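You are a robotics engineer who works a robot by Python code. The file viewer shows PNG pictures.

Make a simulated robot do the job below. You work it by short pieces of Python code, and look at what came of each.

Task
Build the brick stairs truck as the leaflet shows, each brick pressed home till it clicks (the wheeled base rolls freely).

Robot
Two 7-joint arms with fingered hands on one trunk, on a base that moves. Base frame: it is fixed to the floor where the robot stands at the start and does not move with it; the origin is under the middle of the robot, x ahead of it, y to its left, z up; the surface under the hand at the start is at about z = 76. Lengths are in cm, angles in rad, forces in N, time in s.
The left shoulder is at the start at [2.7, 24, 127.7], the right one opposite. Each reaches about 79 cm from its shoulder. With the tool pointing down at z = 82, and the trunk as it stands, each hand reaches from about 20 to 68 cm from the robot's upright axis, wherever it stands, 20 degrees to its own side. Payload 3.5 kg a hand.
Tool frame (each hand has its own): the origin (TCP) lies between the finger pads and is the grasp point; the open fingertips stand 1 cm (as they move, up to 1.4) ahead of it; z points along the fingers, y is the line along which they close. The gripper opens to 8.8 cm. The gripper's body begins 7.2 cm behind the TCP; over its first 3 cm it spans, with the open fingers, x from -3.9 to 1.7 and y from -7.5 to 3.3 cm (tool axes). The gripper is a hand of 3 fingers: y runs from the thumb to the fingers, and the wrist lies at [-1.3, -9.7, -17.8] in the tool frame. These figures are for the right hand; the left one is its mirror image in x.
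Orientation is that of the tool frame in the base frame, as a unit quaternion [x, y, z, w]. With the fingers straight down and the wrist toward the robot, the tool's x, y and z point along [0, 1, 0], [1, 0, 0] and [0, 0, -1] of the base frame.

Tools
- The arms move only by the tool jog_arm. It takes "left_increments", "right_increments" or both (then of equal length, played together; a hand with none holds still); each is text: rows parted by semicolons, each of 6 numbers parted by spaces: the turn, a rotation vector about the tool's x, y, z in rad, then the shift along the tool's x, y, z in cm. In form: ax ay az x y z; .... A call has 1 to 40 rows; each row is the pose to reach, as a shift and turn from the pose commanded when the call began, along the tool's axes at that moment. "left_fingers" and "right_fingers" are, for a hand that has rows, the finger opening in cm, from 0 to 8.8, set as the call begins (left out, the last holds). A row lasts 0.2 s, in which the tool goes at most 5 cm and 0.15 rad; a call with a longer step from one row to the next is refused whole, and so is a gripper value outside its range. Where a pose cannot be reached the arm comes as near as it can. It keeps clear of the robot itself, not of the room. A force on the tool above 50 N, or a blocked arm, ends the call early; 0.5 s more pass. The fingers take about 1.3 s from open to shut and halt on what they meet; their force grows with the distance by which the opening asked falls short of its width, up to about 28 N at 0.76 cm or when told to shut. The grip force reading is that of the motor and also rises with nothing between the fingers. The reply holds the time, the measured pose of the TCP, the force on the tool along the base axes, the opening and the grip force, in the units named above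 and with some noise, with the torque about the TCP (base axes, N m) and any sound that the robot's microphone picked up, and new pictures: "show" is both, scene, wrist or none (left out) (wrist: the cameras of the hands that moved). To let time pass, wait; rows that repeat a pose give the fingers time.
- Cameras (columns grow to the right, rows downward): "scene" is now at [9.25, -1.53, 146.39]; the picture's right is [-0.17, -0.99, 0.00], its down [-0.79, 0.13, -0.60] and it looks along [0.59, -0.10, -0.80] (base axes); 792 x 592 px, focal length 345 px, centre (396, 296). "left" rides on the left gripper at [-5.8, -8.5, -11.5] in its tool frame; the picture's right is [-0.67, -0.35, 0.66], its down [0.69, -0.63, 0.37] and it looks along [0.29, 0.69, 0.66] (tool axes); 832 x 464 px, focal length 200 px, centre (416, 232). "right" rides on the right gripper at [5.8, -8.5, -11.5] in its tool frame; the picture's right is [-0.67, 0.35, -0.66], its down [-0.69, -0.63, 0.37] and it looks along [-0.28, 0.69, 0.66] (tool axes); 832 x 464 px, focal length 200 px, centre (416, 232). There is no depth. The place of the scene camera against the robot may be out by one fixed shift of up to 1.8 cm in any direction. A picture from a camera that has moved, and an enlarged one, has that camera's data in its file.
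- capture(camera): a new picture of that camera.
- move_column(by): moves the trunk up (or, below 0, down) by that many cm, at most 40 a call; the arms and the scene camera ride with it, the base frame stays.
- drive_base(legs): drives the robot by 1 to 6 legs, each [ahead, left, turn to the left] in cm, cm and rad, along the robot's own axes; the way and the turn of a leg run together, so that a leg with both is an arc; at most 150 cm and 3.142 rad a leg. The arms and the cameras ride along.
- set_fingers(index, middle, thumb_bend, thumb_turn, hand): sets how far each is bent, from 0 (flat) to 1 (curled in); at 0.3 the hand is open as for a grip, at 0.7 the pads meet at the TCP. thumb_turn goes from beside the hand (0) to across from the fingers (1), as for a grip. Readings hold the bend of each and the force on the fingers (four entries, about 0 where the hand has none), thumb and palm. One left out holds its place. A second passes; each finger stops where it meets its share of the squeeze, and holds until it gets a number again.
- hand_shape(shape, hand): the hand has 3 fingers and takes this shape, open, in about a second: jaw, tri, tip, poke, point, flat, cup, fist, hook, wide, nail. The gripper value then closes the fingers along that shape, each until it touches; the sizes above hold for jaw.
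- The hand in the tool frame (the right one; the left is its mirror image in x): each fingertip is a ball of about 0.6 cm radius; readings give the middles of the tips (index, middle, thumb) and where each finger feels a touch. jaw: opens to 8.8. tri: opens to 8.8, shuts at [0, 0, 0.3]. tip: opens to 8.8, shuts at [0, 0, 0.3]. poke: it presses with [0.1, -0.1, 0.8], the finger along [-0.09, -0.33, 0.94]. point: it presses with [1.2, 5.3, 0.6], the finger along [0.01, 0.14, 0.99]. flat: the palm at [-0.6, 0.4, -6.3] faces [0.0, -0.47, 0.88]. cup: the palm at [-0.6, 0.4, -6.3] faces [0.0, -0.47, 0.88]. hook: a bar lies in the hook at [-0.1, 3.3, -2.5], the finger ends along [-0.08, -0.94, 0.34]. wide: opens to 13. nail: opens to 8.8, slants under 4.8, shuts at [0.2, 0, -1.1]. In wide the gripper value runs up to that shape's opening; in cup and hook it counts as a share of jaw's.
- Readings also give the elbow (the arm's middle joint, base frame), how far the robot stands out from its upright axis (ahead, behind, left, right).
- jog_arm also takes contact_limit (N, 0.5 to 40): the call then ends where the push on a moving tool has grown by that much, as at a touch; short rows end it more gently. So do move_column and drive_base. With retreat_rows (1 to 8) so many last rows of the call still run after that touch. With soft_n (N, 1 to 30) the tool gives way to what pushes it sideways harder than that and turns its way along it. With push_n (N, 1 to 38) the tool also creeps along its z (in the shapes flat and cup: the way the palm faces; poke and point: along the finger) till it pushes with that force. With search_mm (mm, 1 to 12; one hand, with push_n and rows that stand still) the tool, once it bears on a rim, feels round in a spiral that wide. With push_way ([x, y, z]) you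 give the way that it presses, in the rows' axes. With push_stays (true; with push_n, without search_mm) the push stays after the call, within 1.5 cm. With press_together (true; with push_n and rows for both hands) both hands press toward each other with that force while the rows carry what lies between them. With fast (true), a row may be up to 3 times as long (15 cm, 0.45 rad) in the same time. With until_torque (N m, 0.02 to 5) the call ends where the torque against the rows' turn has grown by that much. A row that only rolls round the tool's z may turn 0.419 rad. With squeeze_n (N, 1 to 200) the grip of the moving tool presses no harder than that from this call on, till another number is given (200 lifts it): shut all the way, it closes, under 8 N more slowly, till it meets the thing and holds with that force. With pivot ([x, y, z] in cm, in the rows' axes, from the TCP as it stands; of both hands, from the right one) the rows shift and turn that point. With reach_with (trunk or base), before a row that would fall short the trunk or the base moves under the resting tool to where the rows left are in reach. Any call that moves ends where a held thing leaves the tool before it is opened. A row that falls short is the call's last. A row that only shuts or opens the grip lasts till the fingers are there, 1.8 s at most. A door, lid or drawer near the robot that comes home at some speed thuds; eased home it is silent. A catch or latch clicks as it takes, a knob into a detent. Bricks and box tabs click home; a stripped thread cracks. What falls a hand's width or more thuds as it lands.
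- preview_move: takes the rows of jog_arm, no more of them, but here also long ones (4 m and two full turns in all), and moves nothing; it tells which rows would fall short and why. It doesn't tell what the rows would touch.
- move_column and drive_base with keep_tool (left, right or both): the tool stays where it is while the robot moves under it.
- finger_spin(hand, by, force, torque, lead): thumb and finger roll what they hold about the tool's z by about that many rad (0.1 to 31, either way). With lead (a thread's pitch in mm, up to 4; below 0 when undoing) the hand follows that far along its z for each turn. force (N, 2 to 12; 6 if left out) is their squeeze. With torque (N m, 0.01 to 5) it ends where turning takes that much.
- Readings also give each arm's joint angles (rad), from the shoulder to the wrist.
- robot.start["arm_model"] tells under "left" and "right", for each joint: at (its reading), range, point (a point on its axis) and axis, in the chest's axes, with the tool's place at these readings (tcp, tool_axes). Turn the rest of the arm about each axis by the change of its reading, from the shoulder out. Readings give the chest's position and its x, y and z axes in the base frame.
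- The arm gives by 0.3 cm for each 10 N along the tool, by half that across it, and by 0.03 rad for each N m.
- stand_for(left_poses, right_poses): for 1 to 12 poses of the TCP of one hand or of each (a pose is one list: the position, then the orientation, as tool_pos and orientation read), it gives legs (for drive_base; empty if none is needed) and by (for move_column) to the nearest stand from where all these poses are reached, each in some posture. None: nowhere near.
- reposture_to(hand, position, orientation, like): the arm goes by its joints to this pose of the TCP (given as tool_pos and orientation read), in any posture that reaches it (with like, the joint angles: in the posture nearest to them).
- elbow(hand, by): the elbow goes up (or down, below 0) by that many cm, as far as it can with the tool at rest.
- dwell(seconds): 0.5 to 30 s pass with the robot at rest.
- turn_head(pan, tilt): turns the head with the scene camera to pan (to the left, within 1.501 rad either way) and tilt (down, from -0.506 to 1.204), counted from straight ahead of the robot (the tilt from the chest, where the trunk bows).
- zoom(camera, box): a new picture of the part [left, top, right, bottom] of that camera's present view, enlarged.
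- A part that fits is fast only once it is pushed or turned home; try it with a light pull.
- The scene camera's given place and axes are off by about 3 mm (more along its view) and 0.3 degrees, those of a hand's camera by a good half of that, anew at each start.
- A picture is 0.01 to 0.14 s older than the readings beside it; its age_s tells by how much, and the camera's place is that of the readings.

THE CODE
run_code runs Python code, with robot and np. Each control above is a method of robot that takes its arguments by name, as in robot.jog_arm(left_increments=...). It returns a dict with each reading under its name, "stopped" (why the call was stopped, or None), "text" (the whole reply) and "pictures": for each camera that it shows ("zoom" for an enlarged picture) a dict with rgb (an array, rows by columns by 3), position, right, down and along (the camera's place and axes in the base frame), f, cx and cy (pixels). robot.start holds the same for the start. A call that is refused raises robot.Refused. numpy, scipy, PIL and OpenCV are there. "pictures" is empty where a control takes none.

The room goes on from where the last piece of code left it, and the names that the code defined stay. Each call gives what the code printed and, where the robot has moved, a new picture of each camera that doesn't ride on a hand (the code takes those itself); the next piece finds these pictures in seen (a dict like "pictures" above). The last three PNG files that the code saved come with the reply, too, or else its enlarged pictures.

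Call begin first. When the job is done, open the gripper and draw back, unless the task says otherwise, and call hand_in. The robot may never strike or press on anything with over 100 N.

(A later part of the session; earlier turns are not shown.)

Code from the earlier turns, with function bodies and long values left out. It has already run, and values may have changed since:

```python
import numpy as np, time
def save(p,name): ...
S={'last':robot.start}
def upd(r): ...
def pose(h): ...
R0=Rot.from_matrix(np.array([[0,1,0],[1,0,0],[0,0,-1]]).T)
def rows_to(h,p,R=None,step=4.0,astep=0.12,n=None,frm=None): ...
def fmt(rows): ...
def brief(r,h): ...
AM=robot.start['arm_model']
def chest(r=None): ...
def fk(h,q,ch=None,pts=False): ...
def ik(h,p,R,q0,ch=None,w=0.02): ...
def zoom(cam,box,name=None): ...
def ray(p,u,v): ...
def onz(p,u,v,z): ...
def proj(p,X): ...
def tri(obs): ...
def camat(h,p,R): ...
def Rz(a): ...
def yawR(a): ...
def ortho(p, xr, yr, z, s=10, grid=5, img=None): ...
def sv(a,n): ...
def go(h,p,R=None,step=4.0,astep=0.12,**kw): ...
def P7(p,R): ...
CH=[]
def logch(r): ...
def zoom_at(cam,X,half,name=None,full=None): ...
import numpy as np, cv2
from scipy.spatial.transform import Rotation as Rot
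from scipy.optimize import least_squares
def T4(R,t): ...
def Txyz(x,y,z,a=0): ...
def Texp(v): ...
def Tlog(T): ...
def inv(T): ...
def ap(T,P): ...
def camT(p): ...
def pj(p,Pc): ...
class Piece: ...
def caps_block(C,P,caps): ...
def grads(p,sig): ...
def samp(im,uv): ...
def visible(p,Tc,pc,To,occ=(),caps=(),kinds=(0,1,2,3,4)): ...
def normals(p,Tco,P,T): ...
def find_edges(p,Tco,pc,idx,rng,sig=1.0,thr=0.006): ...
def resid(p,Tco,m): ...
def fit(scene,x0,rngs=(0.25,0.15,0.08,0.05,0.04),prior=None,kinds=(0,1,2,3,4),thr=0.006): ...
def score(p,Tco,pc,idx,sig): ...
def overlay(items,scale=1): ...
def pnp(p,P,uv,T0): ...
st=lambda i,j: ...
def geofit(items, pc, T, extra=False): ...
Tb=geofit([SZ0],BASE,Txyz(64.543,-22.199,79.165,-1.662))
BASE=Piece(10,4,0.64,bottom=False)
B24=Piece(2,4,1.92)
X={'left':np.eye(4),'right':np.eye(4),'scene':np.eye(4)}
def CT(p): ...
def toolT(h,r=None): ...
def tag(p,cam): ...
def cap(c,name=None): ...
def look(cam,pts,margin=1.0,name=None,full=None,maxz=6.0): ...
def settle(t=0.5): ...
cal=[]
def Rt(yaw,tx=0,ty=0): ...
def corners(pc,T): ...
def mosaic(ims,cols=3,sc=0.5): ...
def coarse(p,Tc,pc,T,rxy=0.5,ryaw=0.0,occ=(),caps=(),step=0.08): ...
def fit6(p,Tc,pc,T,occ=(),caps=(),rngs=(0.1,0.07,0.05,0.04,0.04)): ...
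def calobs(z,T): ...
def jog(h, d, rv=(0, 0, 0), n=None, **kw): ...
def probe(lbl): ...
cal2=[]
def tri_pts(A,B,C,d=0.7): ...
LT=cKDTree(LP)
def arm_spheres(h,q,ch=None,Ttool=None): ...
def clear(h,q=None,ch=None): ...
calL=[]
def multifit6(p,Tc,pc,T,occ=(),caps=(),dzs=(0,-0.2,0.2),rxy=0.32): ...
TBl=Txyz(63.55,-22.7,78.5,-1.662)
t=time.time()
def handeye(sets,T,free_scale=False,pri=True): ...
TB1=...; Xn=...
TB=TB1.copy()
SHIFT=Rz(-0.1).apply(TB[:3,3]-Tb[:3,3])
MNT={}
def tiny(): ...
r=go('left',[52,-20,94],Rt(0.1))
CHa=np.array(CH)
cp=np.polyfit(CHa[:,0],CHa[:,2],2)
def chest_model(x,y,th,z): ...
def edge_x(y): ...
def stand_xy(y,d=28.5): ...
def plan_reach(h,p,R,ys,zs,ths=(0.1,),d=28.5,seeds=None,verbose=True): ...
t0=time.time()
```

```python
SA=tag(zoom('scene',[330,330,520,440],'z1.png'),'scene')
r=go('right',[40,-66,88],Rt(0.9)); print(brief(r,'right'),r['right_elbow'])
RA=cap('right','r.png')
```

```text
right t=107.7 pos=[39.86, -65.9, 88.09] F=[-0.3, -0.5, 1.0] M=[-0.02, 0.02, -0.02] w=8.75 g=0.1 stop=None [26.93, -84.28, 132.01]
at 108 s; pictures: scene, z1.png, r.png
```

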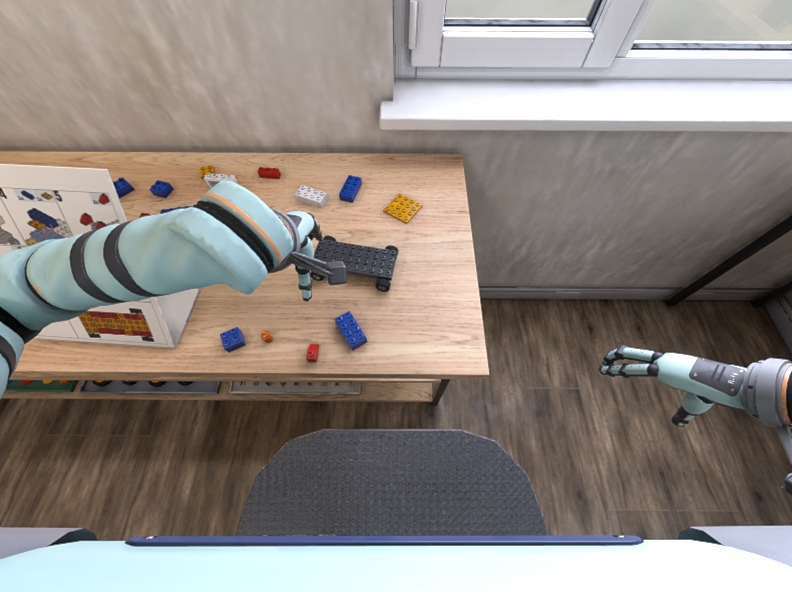

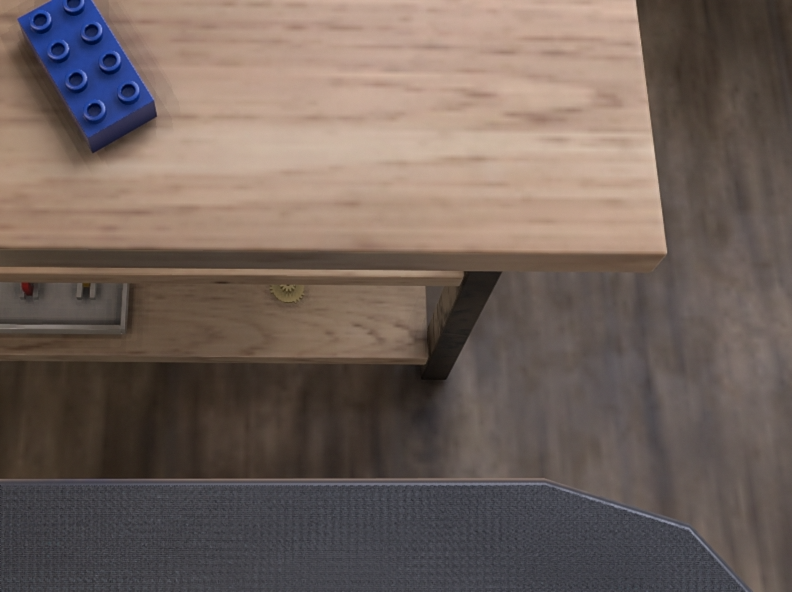

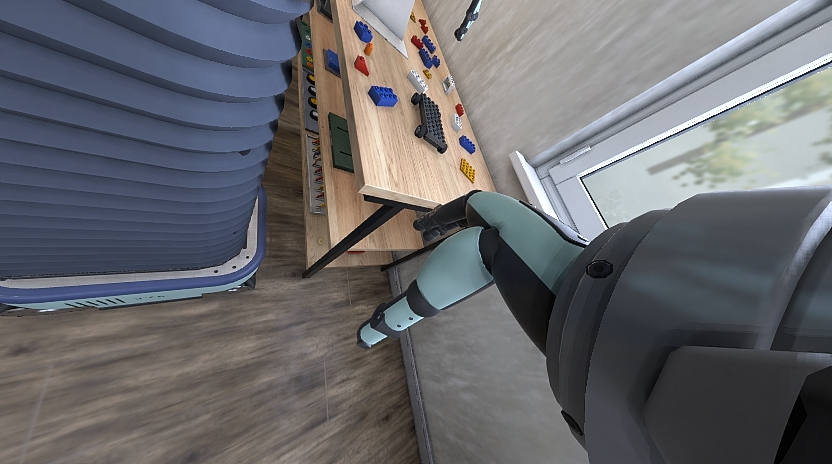

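```python
def cray(p,u,v):
    T=CT(p); d=T[:3,:3]@[(u-p['cx'])/p['f'],(v-p['cy'])/p['f'],1]; return T[:3,3],d/np.linalg.norm(d)
def conz(p,u,v,z):
    o,d=cray(p,u,v); return o+d*(z-o[2])/d[2]
def torob(P):
    x,y,th=S['last']['robot x, y, heading']; return Rz(-th).apply(P-np.array([x,y,0]))
def ctri(obs):
    A=np.zeros((3,3)); b=np.zeros(3)
    for p,u,v in obs:
        o,d=cray(p,u,v); M=np.eye(3)-np.outer(d,d); A+=M; b+=M@o
    return np.linalg.solve(A,b)
print('foot',torob(conz(SA,445,379,0)),torob(conz(RA,305,278,0)))
print('tab corner',torob(conz(SA,666,253,76)),torob(conz(RA,365,186,76)))
print('shelf low',torob(ctri([(SA,428,358),(RA,307,265)])),'shelf mid',torob(ctri([(SA,462,277),(RA,331,247)])))
print('base corner',torob(conz(RA,255,285,3)),torob(conz(RA,266,240,20)),torob(conz(RA,266,210,20)))
for uv in [(245,160),(280,110),(295,60),(305,15)]:
    o,d=cray(RA,*uv); o=torob(o); d=Rz(-0.103).apply(d); print(uv,[np.round(o+d*(yy-o[1])/d[1],1).tolist() for yy in (-14,0)])
zoom('right',[200,0,480,300],'z1.png');
```

```text
foot [ 39.048 -16.121   0.   ] [ 40.091 -16.2     0.   ]
tab corner [ 28.853 -16.678  76.   ] [ 28.845 -17.05   76.   ]
shelf low [ 38.059 -13.363  12.135] shelf mid [ 38.739 -13.593  35.597]
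base corner [ 22.208 -17.578   3.   ] [23.305 -5.76  20.   ] [23.265  5.727 20.   ]
(245, 160) [[14.5, -14.0, 71.6], [15.4, 0.0, 53.3]]
(280, 110) [[16.6, -14.0, 81.3], [18.9, 0.0, 69.2]]
(295, 60) [[16.7, -14.0, 86.9], [19.0, 0.0, 78.6]]
(305, 15) [[16.6, -14.0, 90.4], [18.8, 0.0, 84.4]]
at 108 s; pictures: z1.png
```

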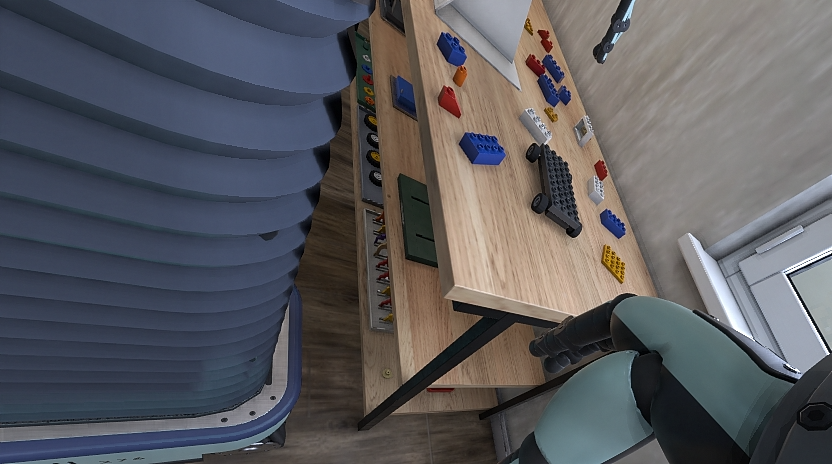

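```python
def dmin(th): a=th-0.098; return 18.5*np.cos(a)+15*abs(np.sin(a))+5
def leafdist(P):
    return LT.query(P)[0]
def opt_reach(h,p,yaw,y0,z0=100,tiltmax=0.0,thmax=0.5,q0=None,want=7.0):
    rgm=np.array(AM[h]['range']); q0=np.array(q0 if q0 is not None else [1.5,0.6,-0.8,1.1,1.8,-1.6,0.0])
    def un(x):
        y,th,z,tilt=x[7:]; ch=chest_model(*stand_xy(y,dmin(th)),th,z); return ch,Rt(yaw,0,tilt)
    def f(x):
        ch,R=un(x); a,b=fk(h,x[:7],ch); sp=arm_spheres(h,x[:7],ch); P=np.array([s[0] for s in sp]); rr=np.array([s[1] for s in sp])
        d=leafdist(P)-rr; arm=np.array([s[2] in('upper','fore','wrist') for s in sp]); tb=np.where(arm,P[:,2]-rr-80,9)
        dd=np.sort(d)[:3]
        return np.r_[5*(a-p),150*(b*R.inv()).as_rotvec(),np.maximum(0,want-dd),max(0,3-tb.min()),1.5*x[10],1.5*(x[8]-0.1),0.04*(x[9]-112),2*max(0,0.8-x[3])]
    lo=np.r_[rgm[:,0]+0.1,-60,0.1-thmax-1e-6,93.5,-tiltmax-1e-6]; hi=np.r_[rgm[:,1]-0.1,120,0.1+thmax+1e-6,137,tiltmax+1e-6]
    s=least_squares(f,np.r_[q0,y0,0.1,z0,0],bounds=(lo,hi),max_nfev=40,x_scale=np.r_[np.ones(7),30,1,30,1]); x=s.x; ch,R=un(x)
    return dict(h=h,err=round(float(np.linalg.norm(s.fun[:6])/5),2),clear=clear(h,x[:7],ch),yaw=round(yaw,2),y=round(x[7],1),th=round(x[8],2),z=round(x[9],1),tilt=round(x[10],2),q=np.round(x[:7],2).tolist(),el=np.round(fk(h,x[:7],ch,pts=True)[2][3]).tolist())
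t0=time.time()
for nm,p,opts in [('Y24',[71.5,49,76.9],[('left',-1.54,50)]),('B78',[78,34.5,77.5],[('left',-0.6,40),('left',-2.17,40)]),('B72',[72,17.5,77.5],[('right',1.86,0),('right',0.3,0)]),
    ('B22',[79.5,24,77.5],[('right',1.42,5),('left',-1.72,40),('right',-0.15,5)]),('R13a',[69.5,23.7,77.5],[('right',1.57,5)]),('Y22a',[71.5,8.5,76.9],[('right',0.85,-5)]),('Y22b',[86.5,17,76.9],[('right',0.42,5)]),
    ('R13b',[87,1.5,77.5],[('right',0,0)]),('win',[82,10,79],[('right',0,0),('right',1.57,0)]),('S1',[78.5,54,77.3],[('left',-1.97,50),('left',-0.4,50)]),('S2',[78.5,48,77.3],[('left',-2.17,50),('left',-0.6,50)]),('W82',[82,-9.5,77.5],[('right',1.27,-10)])]:
    for h,yaw,y0 in opts: print(nm,opt_reach(h,np.array(p,float),yaw,y0))
print(time.time()-t0); tiny()
```

```text
Y24 {'h': 'left', 'err': 0.0, 'clear': (8.0, 'cam'), 'yaw': -1.54, 'y': np.float64(35.3), 'th': np.float64(0.1), 'z': np.float64(111.5), 'tilt': np.float64(0.0), 'q': [1.23, 0.46, -0.88, 0.8, 2.1, -1.45, -0.88], 'el': [45.0, 67.0, 100.0]}
B78 {'h': 'left', 'err': 0.18, 'clear': (4.6, 'fore'), 'yaw': -0.6, 'y': np.float64(50.7), 'th': np.float64(-0.4), 'z': np.float64(93.5), 'tilt': np.float64(-0.0), 'q': [2.05, 1.05, -1.48, 1.54, 1.57, -1.18, 1.22], 'el': [61.0, 68.0, 98.0]}
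B78 {'h': 'left', 'err': 0.26, 'clear': (5.4, 'upper'), 'yaw': -2.17, 'y': np.float64(47.1), 'th': np.float64(-0.4), 'z': np.float64(93.5), 'tilt': np.float64(0.0), 'q': [1.9, 0.86, -1.16, 0.84, 2.71, -1.83, -0.8], 'el': [62.0, 60.0, 93.0]}
B72 {'h': 'right', 'err': 0.04, 'clear': (6.1, 'cam'), 'yaw': 1.86, 'y': np.float64(5.6), 'th': np.float64(0.17), 'z': np.float64(106.0), 'tilt': np.float64(0.0), 'q': [1.46, 0.47, -1.08, 1.04, 2.15, -1.33, -0.62], 'el': [58.0, -14.0, 98.0]}
B72 {'h': 'right', 'err': 0.92, 'clear': (0.0, 'fore'), 'yaw': 0.3, 'y': np.float64(-8.5), 'th': np.float64(0.6), 'z': np.float64(93.5), 'tilt': np.float64(0.0), 'q': [2.12, 1.07, -1.51, 1.87, 1.63, -1.7, 2.17], 'el': [69.0, -15.0, 100.0]}
B22 {'h': 'right', 'err': 0.0, 'clear': (7.0, 'fore'), 'yaw': 1.42, 'y': np.float64(7.4), 'th': np.float64(0.23), 'z': np.float64(100.2), 'tilt': np.float64(-0.0), 'q': [1.8, 0.6, -1.38, 1.03, 2.15, -1.0, -0.23], 'el': [63.0, -9.0, 99.0]}
B22 {'h': 'left', 'err': 0.99, 'clear': (1.0, 'upper'), 'yaw': -1.72, 'y': np.float64(44.2), 'th': np.float64(-0.39), 'z': np.float64(93.5), 'tilt': np.float64(0.0), 'q': [1.92, 0.8, -1.17, 0.92, 2.38, -1.39, -0.46], 'el': [62.0, 56.0, 93.0]}
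B22 {'h': 'right', 'err': 0.37, 'clear': (-4.2, 'fore'), 'yaw': -0.15, 'y': np.float64(45.7), 'th': np.float64(-0.02), 'z': np.float64(115.1), 'tilt': np.float64(0.0), 'q': [1.16, 0.5, -0.99, 0.79, 0.95, -0.98, 1.07], 'el': [43.0, 15.0, 103.0]}
R13a {'h': 'right', 'err': 0.3, 'clear': (1.6, 'cam'), 'yaw': 1.57, 'y': np.float64(-8.5), 'th': np.float64(0.6), 'z': np.float64(93.5), 'tilt': np.float64(0.0), 'q': [2.1, 1.05, -1.53, 1.62, 1.98, -0.91, 0.28], 'el': [69.0, -14.0, 99.0]}
Y22a {'h': 'right', 'err': 0.53, 'clear': (-0.3, 'cam'), 'yaw': 0.85, 'y': np.float64(8.8), 'th': np.float64(0.07), 'z': np.float64(112.7), 'tilt': np.float64(0.0), 'q': [1.04, 0.59, -0.98, 1.43, 1.21, -1.04, 0.47], 'el': [49.0, -23.0, 98.0]}
Y22b {'h': 'right', 'err': 0.0, 'clear': (7.0, 'fore'), 'yaw': 0.42, 'y': np.float64(5.7), 'th': np.float64(0.18), 'z': np.float64(102.4), 'tilt': np.float64(0.0), 'q': [1.7, 0.48, -1.3, 0.97, 1.35, -1.1, 1.06], 'el': [61.0, -11.0, 98.0]}
R13b {'h': 'right', 'err': 0.0, 'clear': (7.1, 'fore'), 'yaw': 0, 'y': np.float64(23.3), 'th': np.float64(0.1), 'z': np.float64(111.3), 'tilt': np.float64(0.0), 'q': [1.11, 0.7, -0.78, 0.93, 1.06, -1.05, 0.84], 'el': [51.0, -9.0, 99.0]}
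win {'h': 'right', 'err': 0.01, 'clear': (6.9, 'fore'), 'yaw': 0, 'y': np.float64(-2.7), 'th': np.float64(0.28), 'z': np.float64(102.5), 'tilt': np.float64(0.0), 'q': [1.77, 0.62, -1.42, 1.3, 1.38, -1.54, 1.93], 'el': [63.0, -18.0, 101.0]}
win {'h': 'right', 'err': 0.0, 'clear': (9.2, 'fore'), 'yaw': 1.57, 'y': np.float64(16.2), 'th': np.float64(0.15), 'z': np.float64(106.5), 'tilt': np.float64(-0.0), 'q': [1.33, 0.6, -0.64, 0.77, 2.06, -1.61, -0.71], 'el': [56.0, -10.0, 97.0]}
S1 {'h': 'left', 'err': 0.0, 'clear': (7.9, 'upper'), 'yaw': -1.97, 'y': np.float64(34.3), 'th': np.float64(-0.04), 'z': np.float64(98.1), 'tilt': np.float64(0.0), 'q': [1.52, 0.64, -0.26, 0.72, 2.33, -2.49, -0.65], 'el': [55.0, 65.0, 90.0]}
S1 {'h': 'left', 'err': 0.0, 'clear': (7.4, 'cam'), 'yaw': -0.4, 'y': np.float64(37.8), 'th': np.float64(0.1), 'z': np.float64(112.0), 'tilt': np.float64(-0.0), 'q': [1.21, 0.5, -0.99, 0.97, 1.26, -0.94, 0.43], 'el': [44.0, 71.0, 100.0]}
S2 {'h': 'left', 'err': 0.01, 'clear': (7.0, 'upper'), 'yaw': -2.17, 'y': np.float64(37.2), 'th': np.float64(-0.06), 'z': np.float64(95.6), 'tilt': np.float64(0.0), 'q': [1.69, 0.57, -0.45, 0.72, 2.47, -2.51, -0.63], 'el': [58.0, 63.0, 90.0]}
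S2 {'h': 'left', 'err': 0.02, 'clear': (6.7, 'cam'), 'yaw': -0.6, 'y': np.float64(40.1), 'th': np.float64(0.07), 'z': np.float64(108.6), 'tilt': np.float64(-0.0), 'q': [1.38, 0.5, -1.12, 1.02, 1.42, -0.95, 0.4], 'el': [48.0, 71.0, 99.0]}
W82 {'h': 'right', 'err': 0.0, 'clear': (22.5, 'fing'), 'yaw': 1.27, 'y': np.float64(-7.2), 'th': np.float64(0.11), 'z': np.float64(110.7), 'tilt': np.float64(-0.0), 'q': [1.23, 0.52, -0.87, 0.87, 1.86, -1.17, -0.5], 'el': [56.0, -33.0, 99.0]}
8.659233093261719
at 108 s; pictures: none.png
```

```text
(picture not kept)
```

```python
for q in ([-0.3,0.35,0,0.9,0,0,0],[-0.5,0.4,0,1.2,1.0,-1.0,0.5],[-0.6,0.5,0,1.3,1.5,-1.2,0.5],[-0.5,0.5,0.2,1.2,1.5,-0.6,0.5]):
    for z in (117,95):
        p,R,P=fk('left',q,chest_model(0,0,0,z),pts=True); print(q,z,np.round(p),np.round(P[3]),np.round(P[5]),np.round(R.as_matrix()[:,2],2),np.round(R.as_matrix()[:,1],2))
for p in ([8,42,78],[10,45,85]):
    q,e=ik('left',np.array(p,float),R0,np.array([-0.5,0.5,0,1.5,1.2,-1.5,0.8]),chest_model(0,0,0,117)); print(p,q,e,np.round(fk('left',q,chest_model(0,0,0,117),pts=True)[2][3]))
tiny()
```

```text
[-0.3, 0.35, 0, 0.9, 0, 0, 0] 117 [12. 48. 46.] [-5. 34. 90.] [ 6. 43. 65.] [-0.15  0.34 -0.93] [ 0.99  0.   -0.16]
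[-0.3, 0.35, 0, 0.9, 0, 0, 0] 95 [-2. 48. 24.] [-4. 34. 71.] [-2. 43. 44.] [-0.45  0.34 -0.82] [ 0.88  0.   -0.48]
[-0.5, 0.4, 0, 1.2, 1.0, -1.0, 0.5] 117 [-2. 38. 50.] [-11.  35.  93.] [ 3. 43. 69.] [-0.55 -0.51 -0.66] [ 0.49  0.44 -0.75]
[-0.5, 0.4, 0, 1.2, 1.0, -1.0, 0.5] 95 [-14.  38.  33.] [-8. 35. 76.] [-4. 43. 49.] [-0.74 -0.51 -0.44] [ 0.22  0.44 -0.87]
[-0.6, 0.5, 0, 1.3, 1.5, -1.2, 0.5] 117 [-3. 35. 56.] [-13.  37.  96.] [ 0. 46. 72.] [-0.44 -0.76 -0.47] [ 0.41  0.29 -0.86]
[-0.6, 0.5, 0, 1.3, 1.5, -1.2, 0.5] 95 [-13.  35.  38.] [-10.  37.  80.] [-5. 46. 53.] [-0.57 -0.76 -0.3 ] [ 0.1   0.29 -0.95]
[-0.5, 0.5, 0.2, 1.2, 1.5, -0.6, 0.5] 117 [13. 49. 56.] [-11.  38.  94.] [ 3. 52. 74.] [ 0.26 -0.58 -0.78] [ 0.35  0.8  -0.48]
[-0.5, 0.5, 0.2, 1.2, 1.5, -0.6, 0.5] 95 [ 1. 49. 33.] [-8. 38. 78.] [-1. 52. 53.] [-0.02 -0.58 -0.82] [ 0.17  0.8  -0.57]
[8, 42, 78] [-1.058  0.181  0.544  2.281  1.468 -0.979 -0.526] 6.248618855105737e-05 [-24.  27. 104.]
[10, 45, 85] [-1.001  0.246  0.797  2.385  1.643 -1.244 -0.287] 0.00013908433267677676 [-23.  30. 104.]
at 108 s; pictures: none.png
```

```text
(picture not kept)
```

```python
def rel(p):
    x,y,th=S['last']['robot x, y, heading']; return np.array([x,y,0])+Rz(th).apply(np.array(p,float))
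def hd(): return S['last']['robot x, y, heading'][2]
def prev(h,p,R): 
    t=robot.preview_move(**{h+'_increments':fmt(rows_to(h,p,R))})['text'].split('\n')[0]; return t
for p in ([24,32,95],[12,46,92],[8,46,72]):
    t=prev('left',rel(p),Rt(hd()+0.2)); print(t)
    if 'every row' not in t: break
    r=go('left',rel(p),Rt(hd()+0.2)); print(brief(r,'left'),r['left_elbow'],r['left_joint angles'],clear('left'))
tiny()
```

```text
left hand would fall short: row 2, 3, 4, 5, 6, 7 (row 2: joint 4 at its end (1 is at the shoulder); short by 3.4 cm and 0.017 rad; the last pose is in reach with the trunk moved by 15.0 cm; with reach_with the robot looks for a place from which the rows are in reach)
at 108 s; pictures: scene, none.png
```

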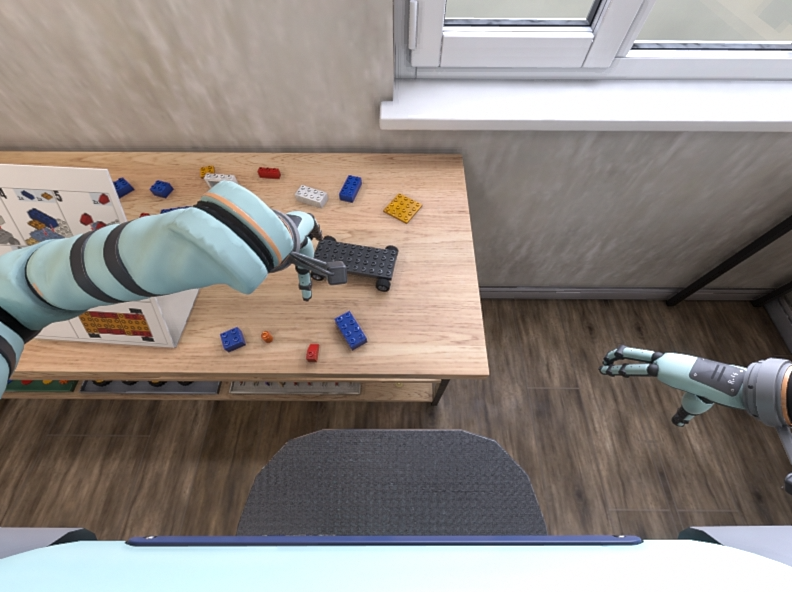

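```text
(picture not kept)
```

```python
r=upd(robot.drive_base(legs=[[-25,0,0]])); print(r['robot x, y, heading'],r['stopped'])
for p,a in (([38,26,74],0.2),([24,42,68],0.4),([8,46,68],0.4)):
    t=prev('left',rel(p),Rt(hd()+a)); print(t)
    if 'every row' not in t: break
    r=go('left',rel(p),Rt(hd()+a)); print(brief(r,'left'),r['left_elbow'],r['left_joint angles'],clear('left'),r['stands out'])
tiny()
```

```text
[-11.42, -37.98, 0.103] None
every row is in reach
left t=111.7 pos=[23.1, -8.3, 74.22] F=[-0.7, 0.6, 0.0] M=[0.01, 0.01, 0.01] w=8.82 g=0.1 stop=None [-2.87, 11.66, 101.29] [0.374, 1.072, -1.002, 2.131, 0.494, -1.422, 1.925] (18.5, 'fing') [43.6, 26.3, 55.5, 57.4]
every row is in reach
left t=113.4 pos=[8.44, 6.46, 67.85] F=[0.8, 0.1, -0.9] M=[-0.02, -0.02, -0.03] w=8.82 g=0.2 stop=None [-13.23, 15.22, 108.25] [-0.082, 1.368, -0.988, 2.009, -0.087, -0.976, 2.318] (29.4, 'fing') [30.0, 26.3, 60.0, 57.4]
every row is in reach
left t=115.3 pos=[-8.09, 8.51, 68.34] F=[0.4, 0.0, -0.2] M=[0.0, 0.01, 0.0] w=8.82 g=0.0 stop=None [-19.28, 14.89, 113.34] [-0.503, 1.45, -1.009, 1.979, -0.658, -1.009, 2.812] (45.5, 'fing') [28.6, 26.4, 60.2, 57.7]
at 115 s; pictures: scene, none.png
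```

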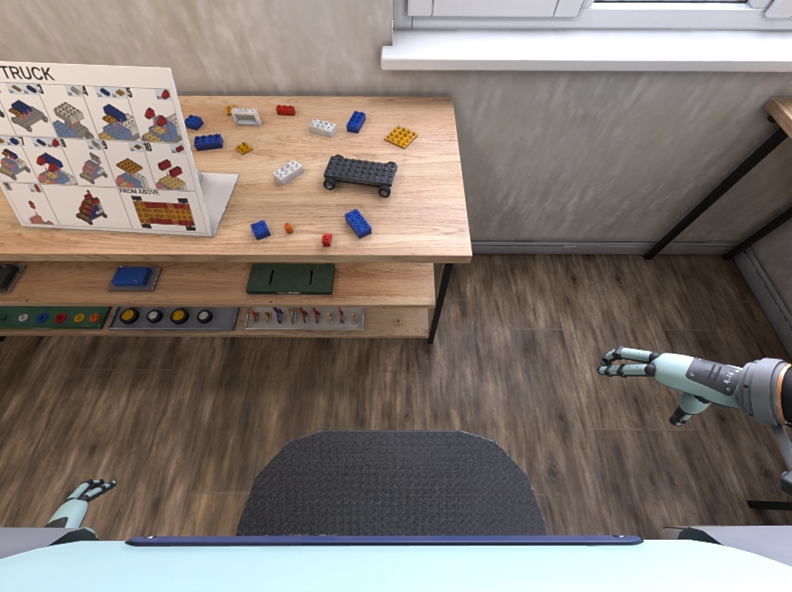

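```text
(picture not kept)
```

```python
r=upd(robot.turn_head(pan=1.45,tilt=0.55)); save(r['pictures']['scene'],'s1.png')
r=upd(robot.turn_head(pan=-0.1,tilt=0.75))
r=go('right',rel([42,-22,92]),Rt(hd()+0.3)); print(brief(r,'right'),r['right_elbow'],r['right_joint angles'])
def drive_to(y,d,th=0.1,**kw):
    x1,y1=stand_xy(y,d); x0,y0,t0=S['last']['robot x, y, heading']; v=Rz(-t0).apply([x1-x0,y1-y0,0]); legs=[[float(v[0]),float(v[1]),0.0]]
    if abs(th-t0)>0.015: legs.append([0,0,float(th-t0)])
    r=upd(robot.drive_base(legs=legs,**kw)); x,y,t=r['robot x, y, heading']; print('at',r['robot x, y, heading'],'edge %.1f'%((edge_x(y)-x)*np.cos(0.098)),r['stopped']); return r
r=drive_to(-14,30); print(brief(r,'right'))
```

```text
right t=121.0 pos=[32.64, -55.54, 91.68] F=[0.7, -0.2, -0.4] M=[-0.04, -0.02, 0.0] w=8.75 g=0.1 stop=None [15.73, -77.4, 131.07] [-0.988, 2.562, 0.686, 2.215, 0.698, -0.618, 1.95]
at [11.33, -14.51, 0.09] edge 29.6 None
right t=123.6 pos=[55.78, -32.41, 91.47] F=[-0.3, -0.2, -0.5] M=[-0.02, 0.01, -0.03] w=8.75 g=0.1 stop=None
at 124 s; pictures: scene, s1.png
```

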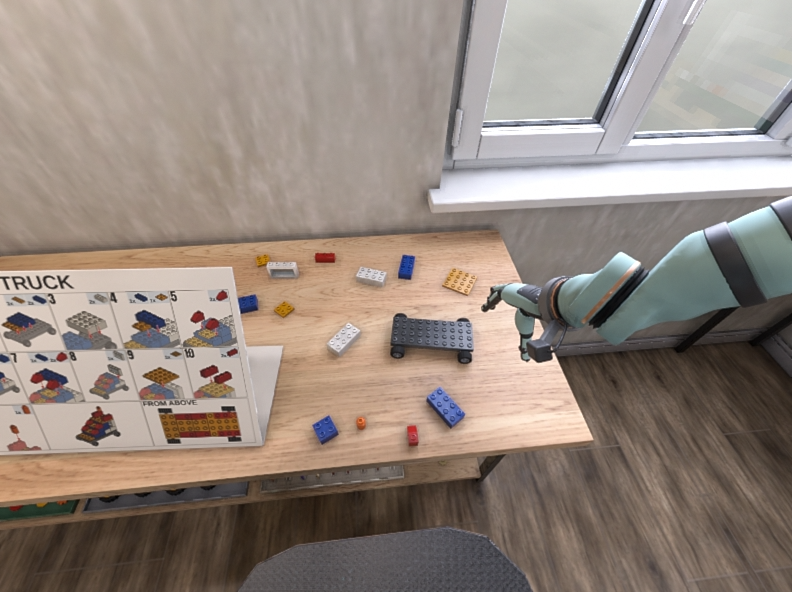

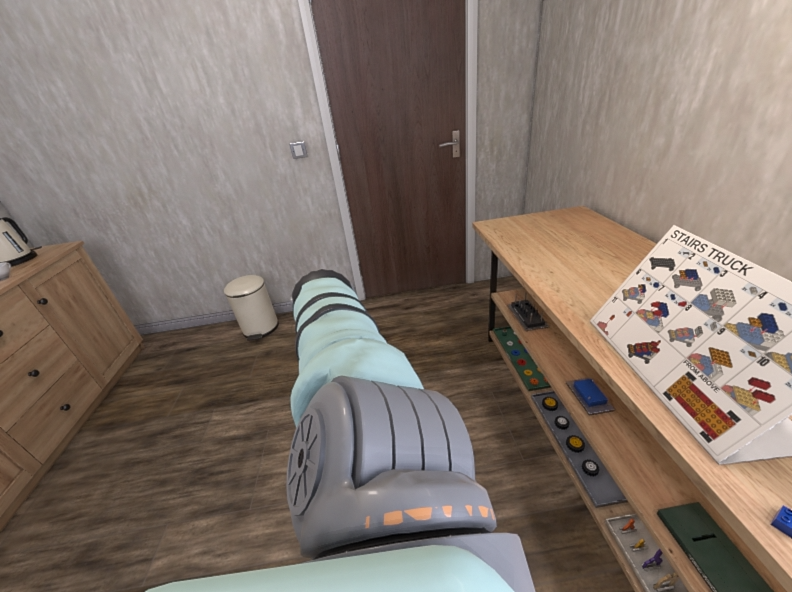

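```python
r=upd(robot.elbow(hand='right',by=-22)); print(r['right_elbow'],r['right_joint angles'],r['right_tool_pos'])
ZT=76.0
def fit_planar(p,pc,T,rxy=0.6,ryaw=0.15,occ=(),caps=(),zsd=0.1,dzs=(0,-0.15,0.15)):
    Tc=CT(p); best=None
    for dz in dzs:
        T1,s=coarse(p,Tc,pc,T@Txyz(0,0,dz),rxy,ryaw,occ,caps,step=0.1)
        x,info=fit(lambda x:[(p,Tc,pc,T1@Txyz(*x),occ,caps)],np.zeros(4),(0.12,0.1,0.07,0.05,0.04),prior=[9,9,zsd,9]); info['s']=s
        if best is None or info['inl']>best[1]['inl']: best=(T1@Txyz(*x),info)
    return best
def yaw_of(T): return float(np.arctan2(T[1,0],T[0,0]))
def pstr(T): return '[%.2f %.2f %.2f yaw %.3f]'%(*T[:3,3],yaw_of(T))
def locate(cam,pc,T,rxy=0.8,ryaw=0.2,name='o1.png',caps=(),**kw):
    p=look(cam,corners(pc,T),rxy+0.8); T2,info=fit_planar(p,pc,T,rxy,ryaw,caps=caps,**kw)
    print(cam,pstr(T2),'inl %.2f s %.2f'%(info['inl'],info['s']))
    if name: sv(overlay([(p,CT(p),pc,T2,[],caps)]),name)
    return T2
TA=locate('scene',B24,Txyz(49.5,-24,ZT,0.6-np.pi/2),1.2,0.25)
def graspT(To,h='right',off=(0,0,0),flip=False,tilt=0.0):
    # tool pose for a grip along the piece's y axis; off is the TCP in the piece frame
    M=np.eye(4); M[:3,:3]=np.array([[-1,0,0],[0,1,0],[0,0,-1]]); M[:3,3]=off
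    if flip: M=Txyz(0,0,0,np.pi)@M
    return To@M@Texp(np.array([0,0,0,0,tilt,0]))
def goT(h,T,**kw): return go(h,T[:3,3],Rot.from_matrix(T[:3,:3]),**kw)
r=goT('right',graspT(TA,off=(0,0,7)),right_fingers=8.0); r=settle(); print(brief(r,'right'),r['right_fingertips'],r['right_elbow'])
TA=locate('right',B24,TA,0.5,0.08,name='o2.png')
```

```text
[38.23, -56.02, 129.14] [-1.11, 2.501, 0.819, 2.204, 0.777, -0.675, 1.831] [55.56, -32.52, 91.6]
scene [49.53 -24.32 75.83 yaw -0.912] inl 0.86 s 0.53
!! None ['right hand out of reach, approached as far as the arm can: row 1 (row 1: joint 1, 2 at its end (1 is at the shoulder); short by 0.4 cm and 0.0 rad)']
right t=125.4 pos=[54.1, -30.63, 89.64] F=[-0.6, -0.4, -1.1] M=[-0.02, -0.01, 0.01] w=8.15 g=0.0 stop=None [[0.51, 4.59, 0.28], [-0.91, 4.59, 0.32], [-0.01, -4.58, 0.21]] [39.56, -55.08, 128.27]
right [49.39 -24.27 75.91 yaw -0.914] inl 0.89 s 0.58
at 125 s; pictures: scene, o1.png, o2.png
```

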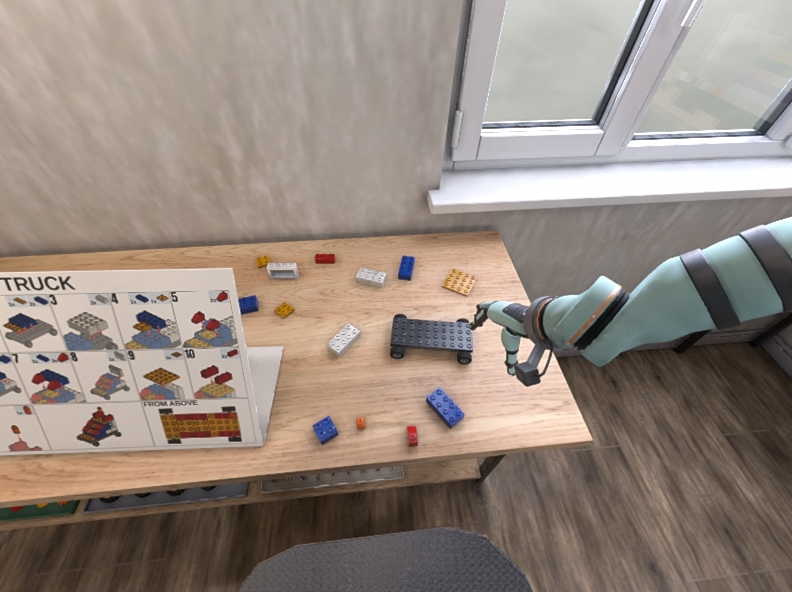

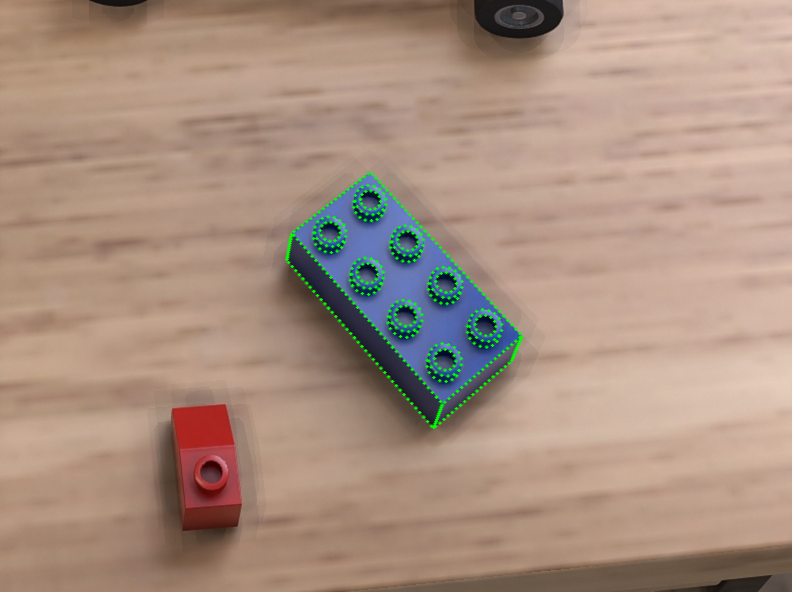

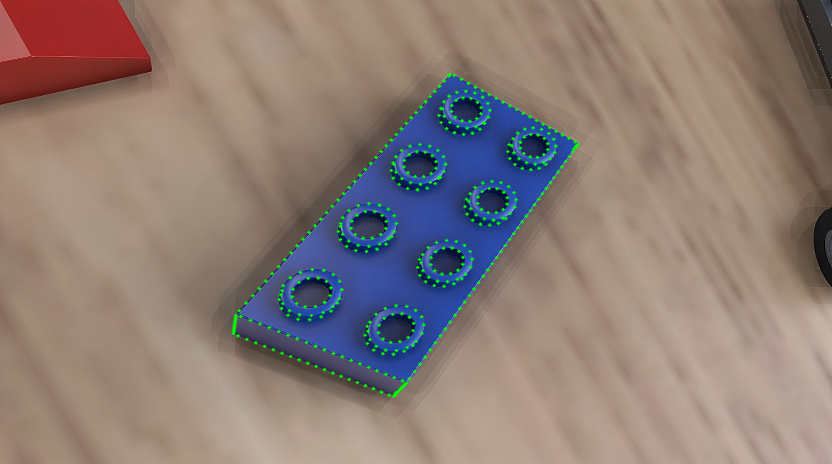

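```python
def simpath(h,q1,n=12):
    q0=np.array(S['last'][h+'_joint angles']); out=[]
    for t in np.linspace(0,1,n):
        q=q0+(np.array(q1)-q0)*t; sp=arm_spheres(h,q); out.append((min(s[0][2]-s[1] for s in sp),clear(h,q)[0],max(s[0][0]+s[1] for s in sp),*fk(h,q)[0]))
    out=np.array(out); print('min z %.1f, leaflet %.1f, max x %.1f'%(out[:,0].min(),out[:,1].min(),out[:,2].max()),'tcp range',out[:,3:].min(0),out[:,3:].max(0))
    return out
r=go('right',[60,-38,98],Rt(0.4)); print(r['right_joint angles'],r['right_elbow'])
q,e=ik('right',np.array([60,-38,98.]),Rt(0.4),np.array([0.8,0.7,-0.6,2.0,1.2,-2.0,1.5])); print(q,e,fk('right',q,pts=True)[2][3]); simpath('right',q); qn=q
tiny()
```

```text
[-0.668, 2.466, 0.445, 2.08, 1.272, -0.34, 1.211] [34.0, -56.13, 134.42]
[ 0.481  0.948 -0.076  2.159  1.541 -1.859  0.975] 2.811174069406962e-05 [ 33.281 -59.925 101.538]
min z 95.5, leaflet 41.3, max x 67.7 tcp range [ 59.407 -52.567  97.705] [ 61.329 -38.    103.099]
at 127 s; pictures: scene, none.png
```

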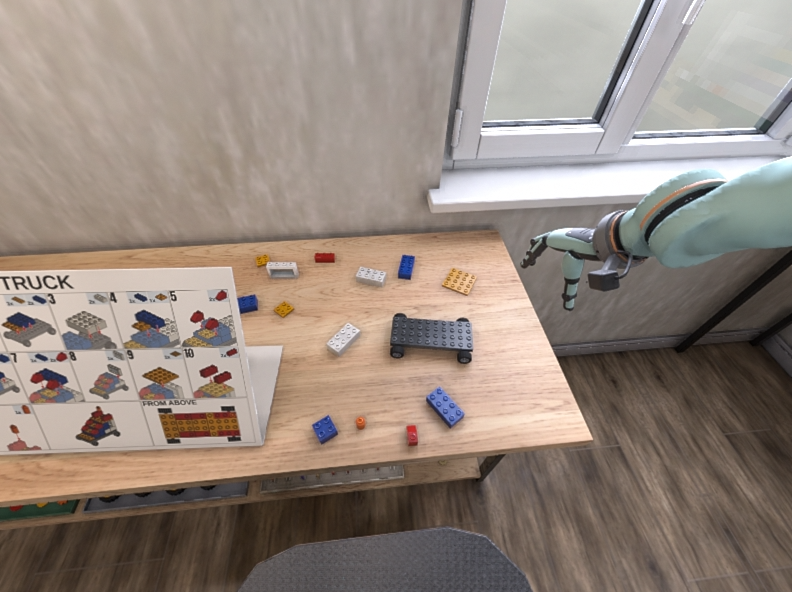

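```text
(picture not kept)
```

```python
r=upd(robot.reposture_to(hand='right',position=[60,-38,98],orientation=list(Rt(0.4).as_quat()),like=list(qn))); print(r['right_joint angles'],r['right_elbow'],r['stopped'])
r=goT('right',graspT(TA,off=(0,0,8))); print(brief(r,'right'),r['right_joint angles'],r['right_elbow'])
def fingers(h,w,n=1,**kw):
    return upd(robot.jog_arm(**{h+'_increments':'; '.join(['0 0 0 0 0 0']*n),h+'_fingers':w},**kw))
FP=[]
for w in (7.6,6.3,4.5,3.1,1.5,0):
    r=fingers('right',w); r=settle(); print(w,r['right_width'],r['right_fingertips'],r['right_bend'],r['right_gripper_force'])
    FP.append(look('right',ap(toolT('right'),[[0,-5,0],[0,5,0],[0,0,-5],[0,0,2]]),1))
def handcaps(h,Tt,tips,shape='jaw'):
    m=1 if h=='right' else -1; tips=np.array(tips); out=[]
    for t in tips: out.append((ap(Tt,t),ap(Tt,t),0.6))
    return out
ims=[]
for p in FP:
    im=p['rgb'].astype(np.uint8).copy(); Pc=ap(inv(MNT['right']),p['tips']['right']); uv=pj(p,Pc)
    for (u,v),c in zip(uv,Pc): cv2.circle(im,(int(u),int(v)),int(0.6*p['f']/c[2]),(255,255,0),1)
    ims.append(im)
sv(mosaic(ims,2,0.75),'o1.png')
```

```text
[0.49, 1.019, -0.117, 2.166, 1.543, -1.787, 0.984] [33.24, -61.31, 103.11] None
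right t=131.3 pos=[49.55, -24.37, 83.81] F=[-0.2, -0.5, 0.6] M=[0.02, 0.01, 0.01] w=8.19 g=0.1 stop=None [0.267, 0.656, -0.532, 2.314, 0.951, -1.642, 0.866] [27.76, -54.26, 92.63]
7.6 7.51 [[0.52, 4.44, 0.31], [-0.87, 4.49, 0.32], [-0.06, -4.48, 0.22]] [0.36, 0.35, 0.37, 0.98] 0.0
6.3 6.46 [[0.5, 3.83, 0.35], [-0.92, 3.83, 0.32], [0.01, -3.83, 0.32]] [0.41, 0.41, 0.41, 0.99] 0.1
4.5 4.48 [[0.53, 2.79, 0.4], [-0.9, 2.8, 0.45], [-0.05, -2.87, 0.27]] [0.5, 0.5, 0.49, 1.0] 0.1
3.1 3.21 [[0.5, 2.07, 0.29], [-0.91, 2.28, 0.28], [-0.04, -2.19, 0.21]] [0.56, 0.56, 0.54, 1.0] 0.0
1.5 1.54 [[0.49, 1.36, 0.39], [-0.93, 1.39, 0.37], [-0.01, -1.35, 0.16]] [0.64, 0.63, 0.63, 1.0] 0.0
0 0.0 [[0.55, -0.26, 0.24], [-0.87, -0.01, 0.12], [-0.19, 0.02, -0.02]] [0.72, 0.72, 0.75, 1.0] 28.5
at 141 s; pictures: scene, o1.png
```

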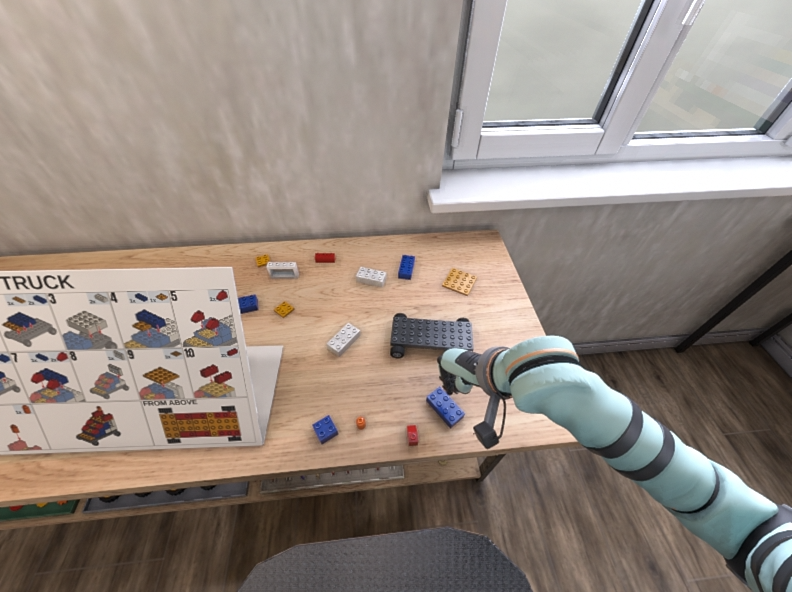

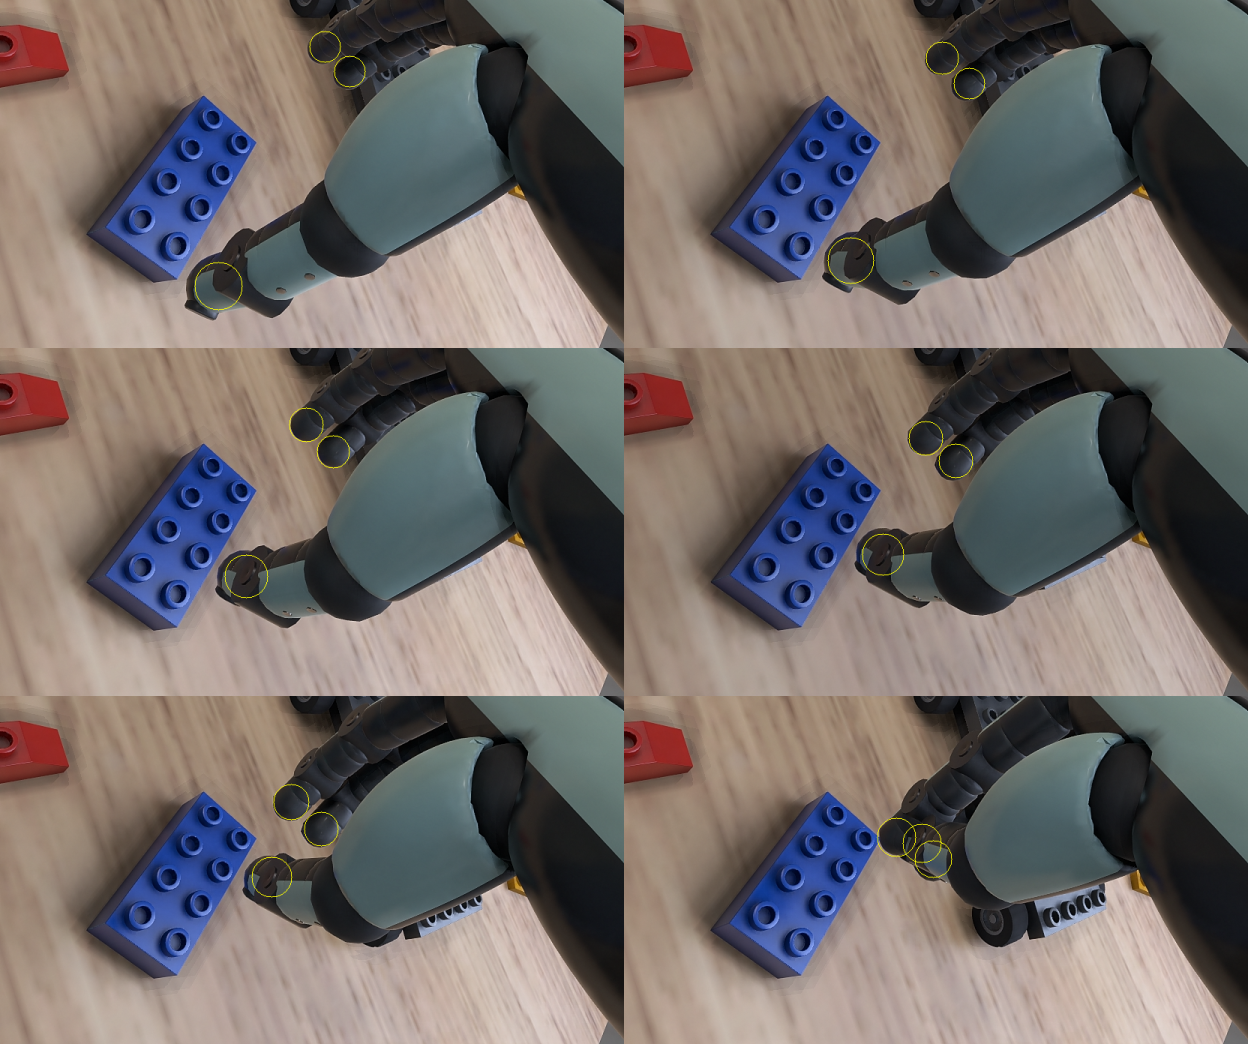

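```python
def handcaps(h,Tt,tips,body=True):
    m=np.array([1 if h=='right' else -1,1,1]); tips=np.array(tips)*m; out=[]
    t=tips[2]; s=-t[1]
    j1=np.array([-0.0,-1.25-0.83*s,t[2]-1.9+0.0]); j2=np.array([-0.3,-2.0-0.50*s,-4.6]); j3=np.array([-0.5,-2.3-0.25*s,-6.6]); j4=np.array([-0.8,-2.4,-9.0])
    out+=[(t,j1,0.8),(j1,j2,0.9),(j2,j3,1.25),(j3,j4,1.75)]
    for t in tips[:2]:
        s=t[1]; j1=np.array([t[0]+0.1*np.sign(t[0]),1.3+0.85*s,t[2]-1.5]); j2=np.array([t[0]*1.25,2.6+0.55*s,-4.0]); j3=np.array([t[0]*1.5,2.2,-8.0])
        out+=[(t,t,0.68),((t+j1)/2,j1,0.8),(j1,j2,0.9),(j2,j3,1.1)]
    return [(ap(Tt,a*m),ap(Tt,b*m),r) for a,b,r in out]
def drawcaps(im,p,Tc,caps):
    mk=np.zeros(im.shape[:2],np.uint8)
    for A,B,r in caps:
        for t in np.linspace(0,1,12):
            c=ap(inv(Tc),A+(B-A)*t); 
            if c[2]<1: continue
            d=c/np.linalg.norm(c); e1=np.cross(d,[0,1,0]); e1/=np.linalg.norm(e1); e2=np.cross(d,e1); a=np.linspace(0,6.28,20)[:,None]
            cv2.fillConvexPoly(mk,pj(p,c+r*(np.cos(a)*e1+np.sin(a)*e2)).astype(np.int32),1)
    cs,_=cv2.findContours(mk,cv2.RETR_LIST,cv2.CHAIN_APPROX_NONE); cv2.drawContours(im,cs,-1,(255,255,0),1); return im
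sv(mosaic([drawcaps(p['rgb'].astype(np.uint8).copy(),p,MNT['right'],handcaps('right',np.eye(4),p['tips']['right'])) for p in [FP[0],FP[1],FP[3],FP[4]]],2,0.6),'o1.png')
r=fingers('right',7.8)
```

```text
at 142 s; pictures: scene, o1.png
```

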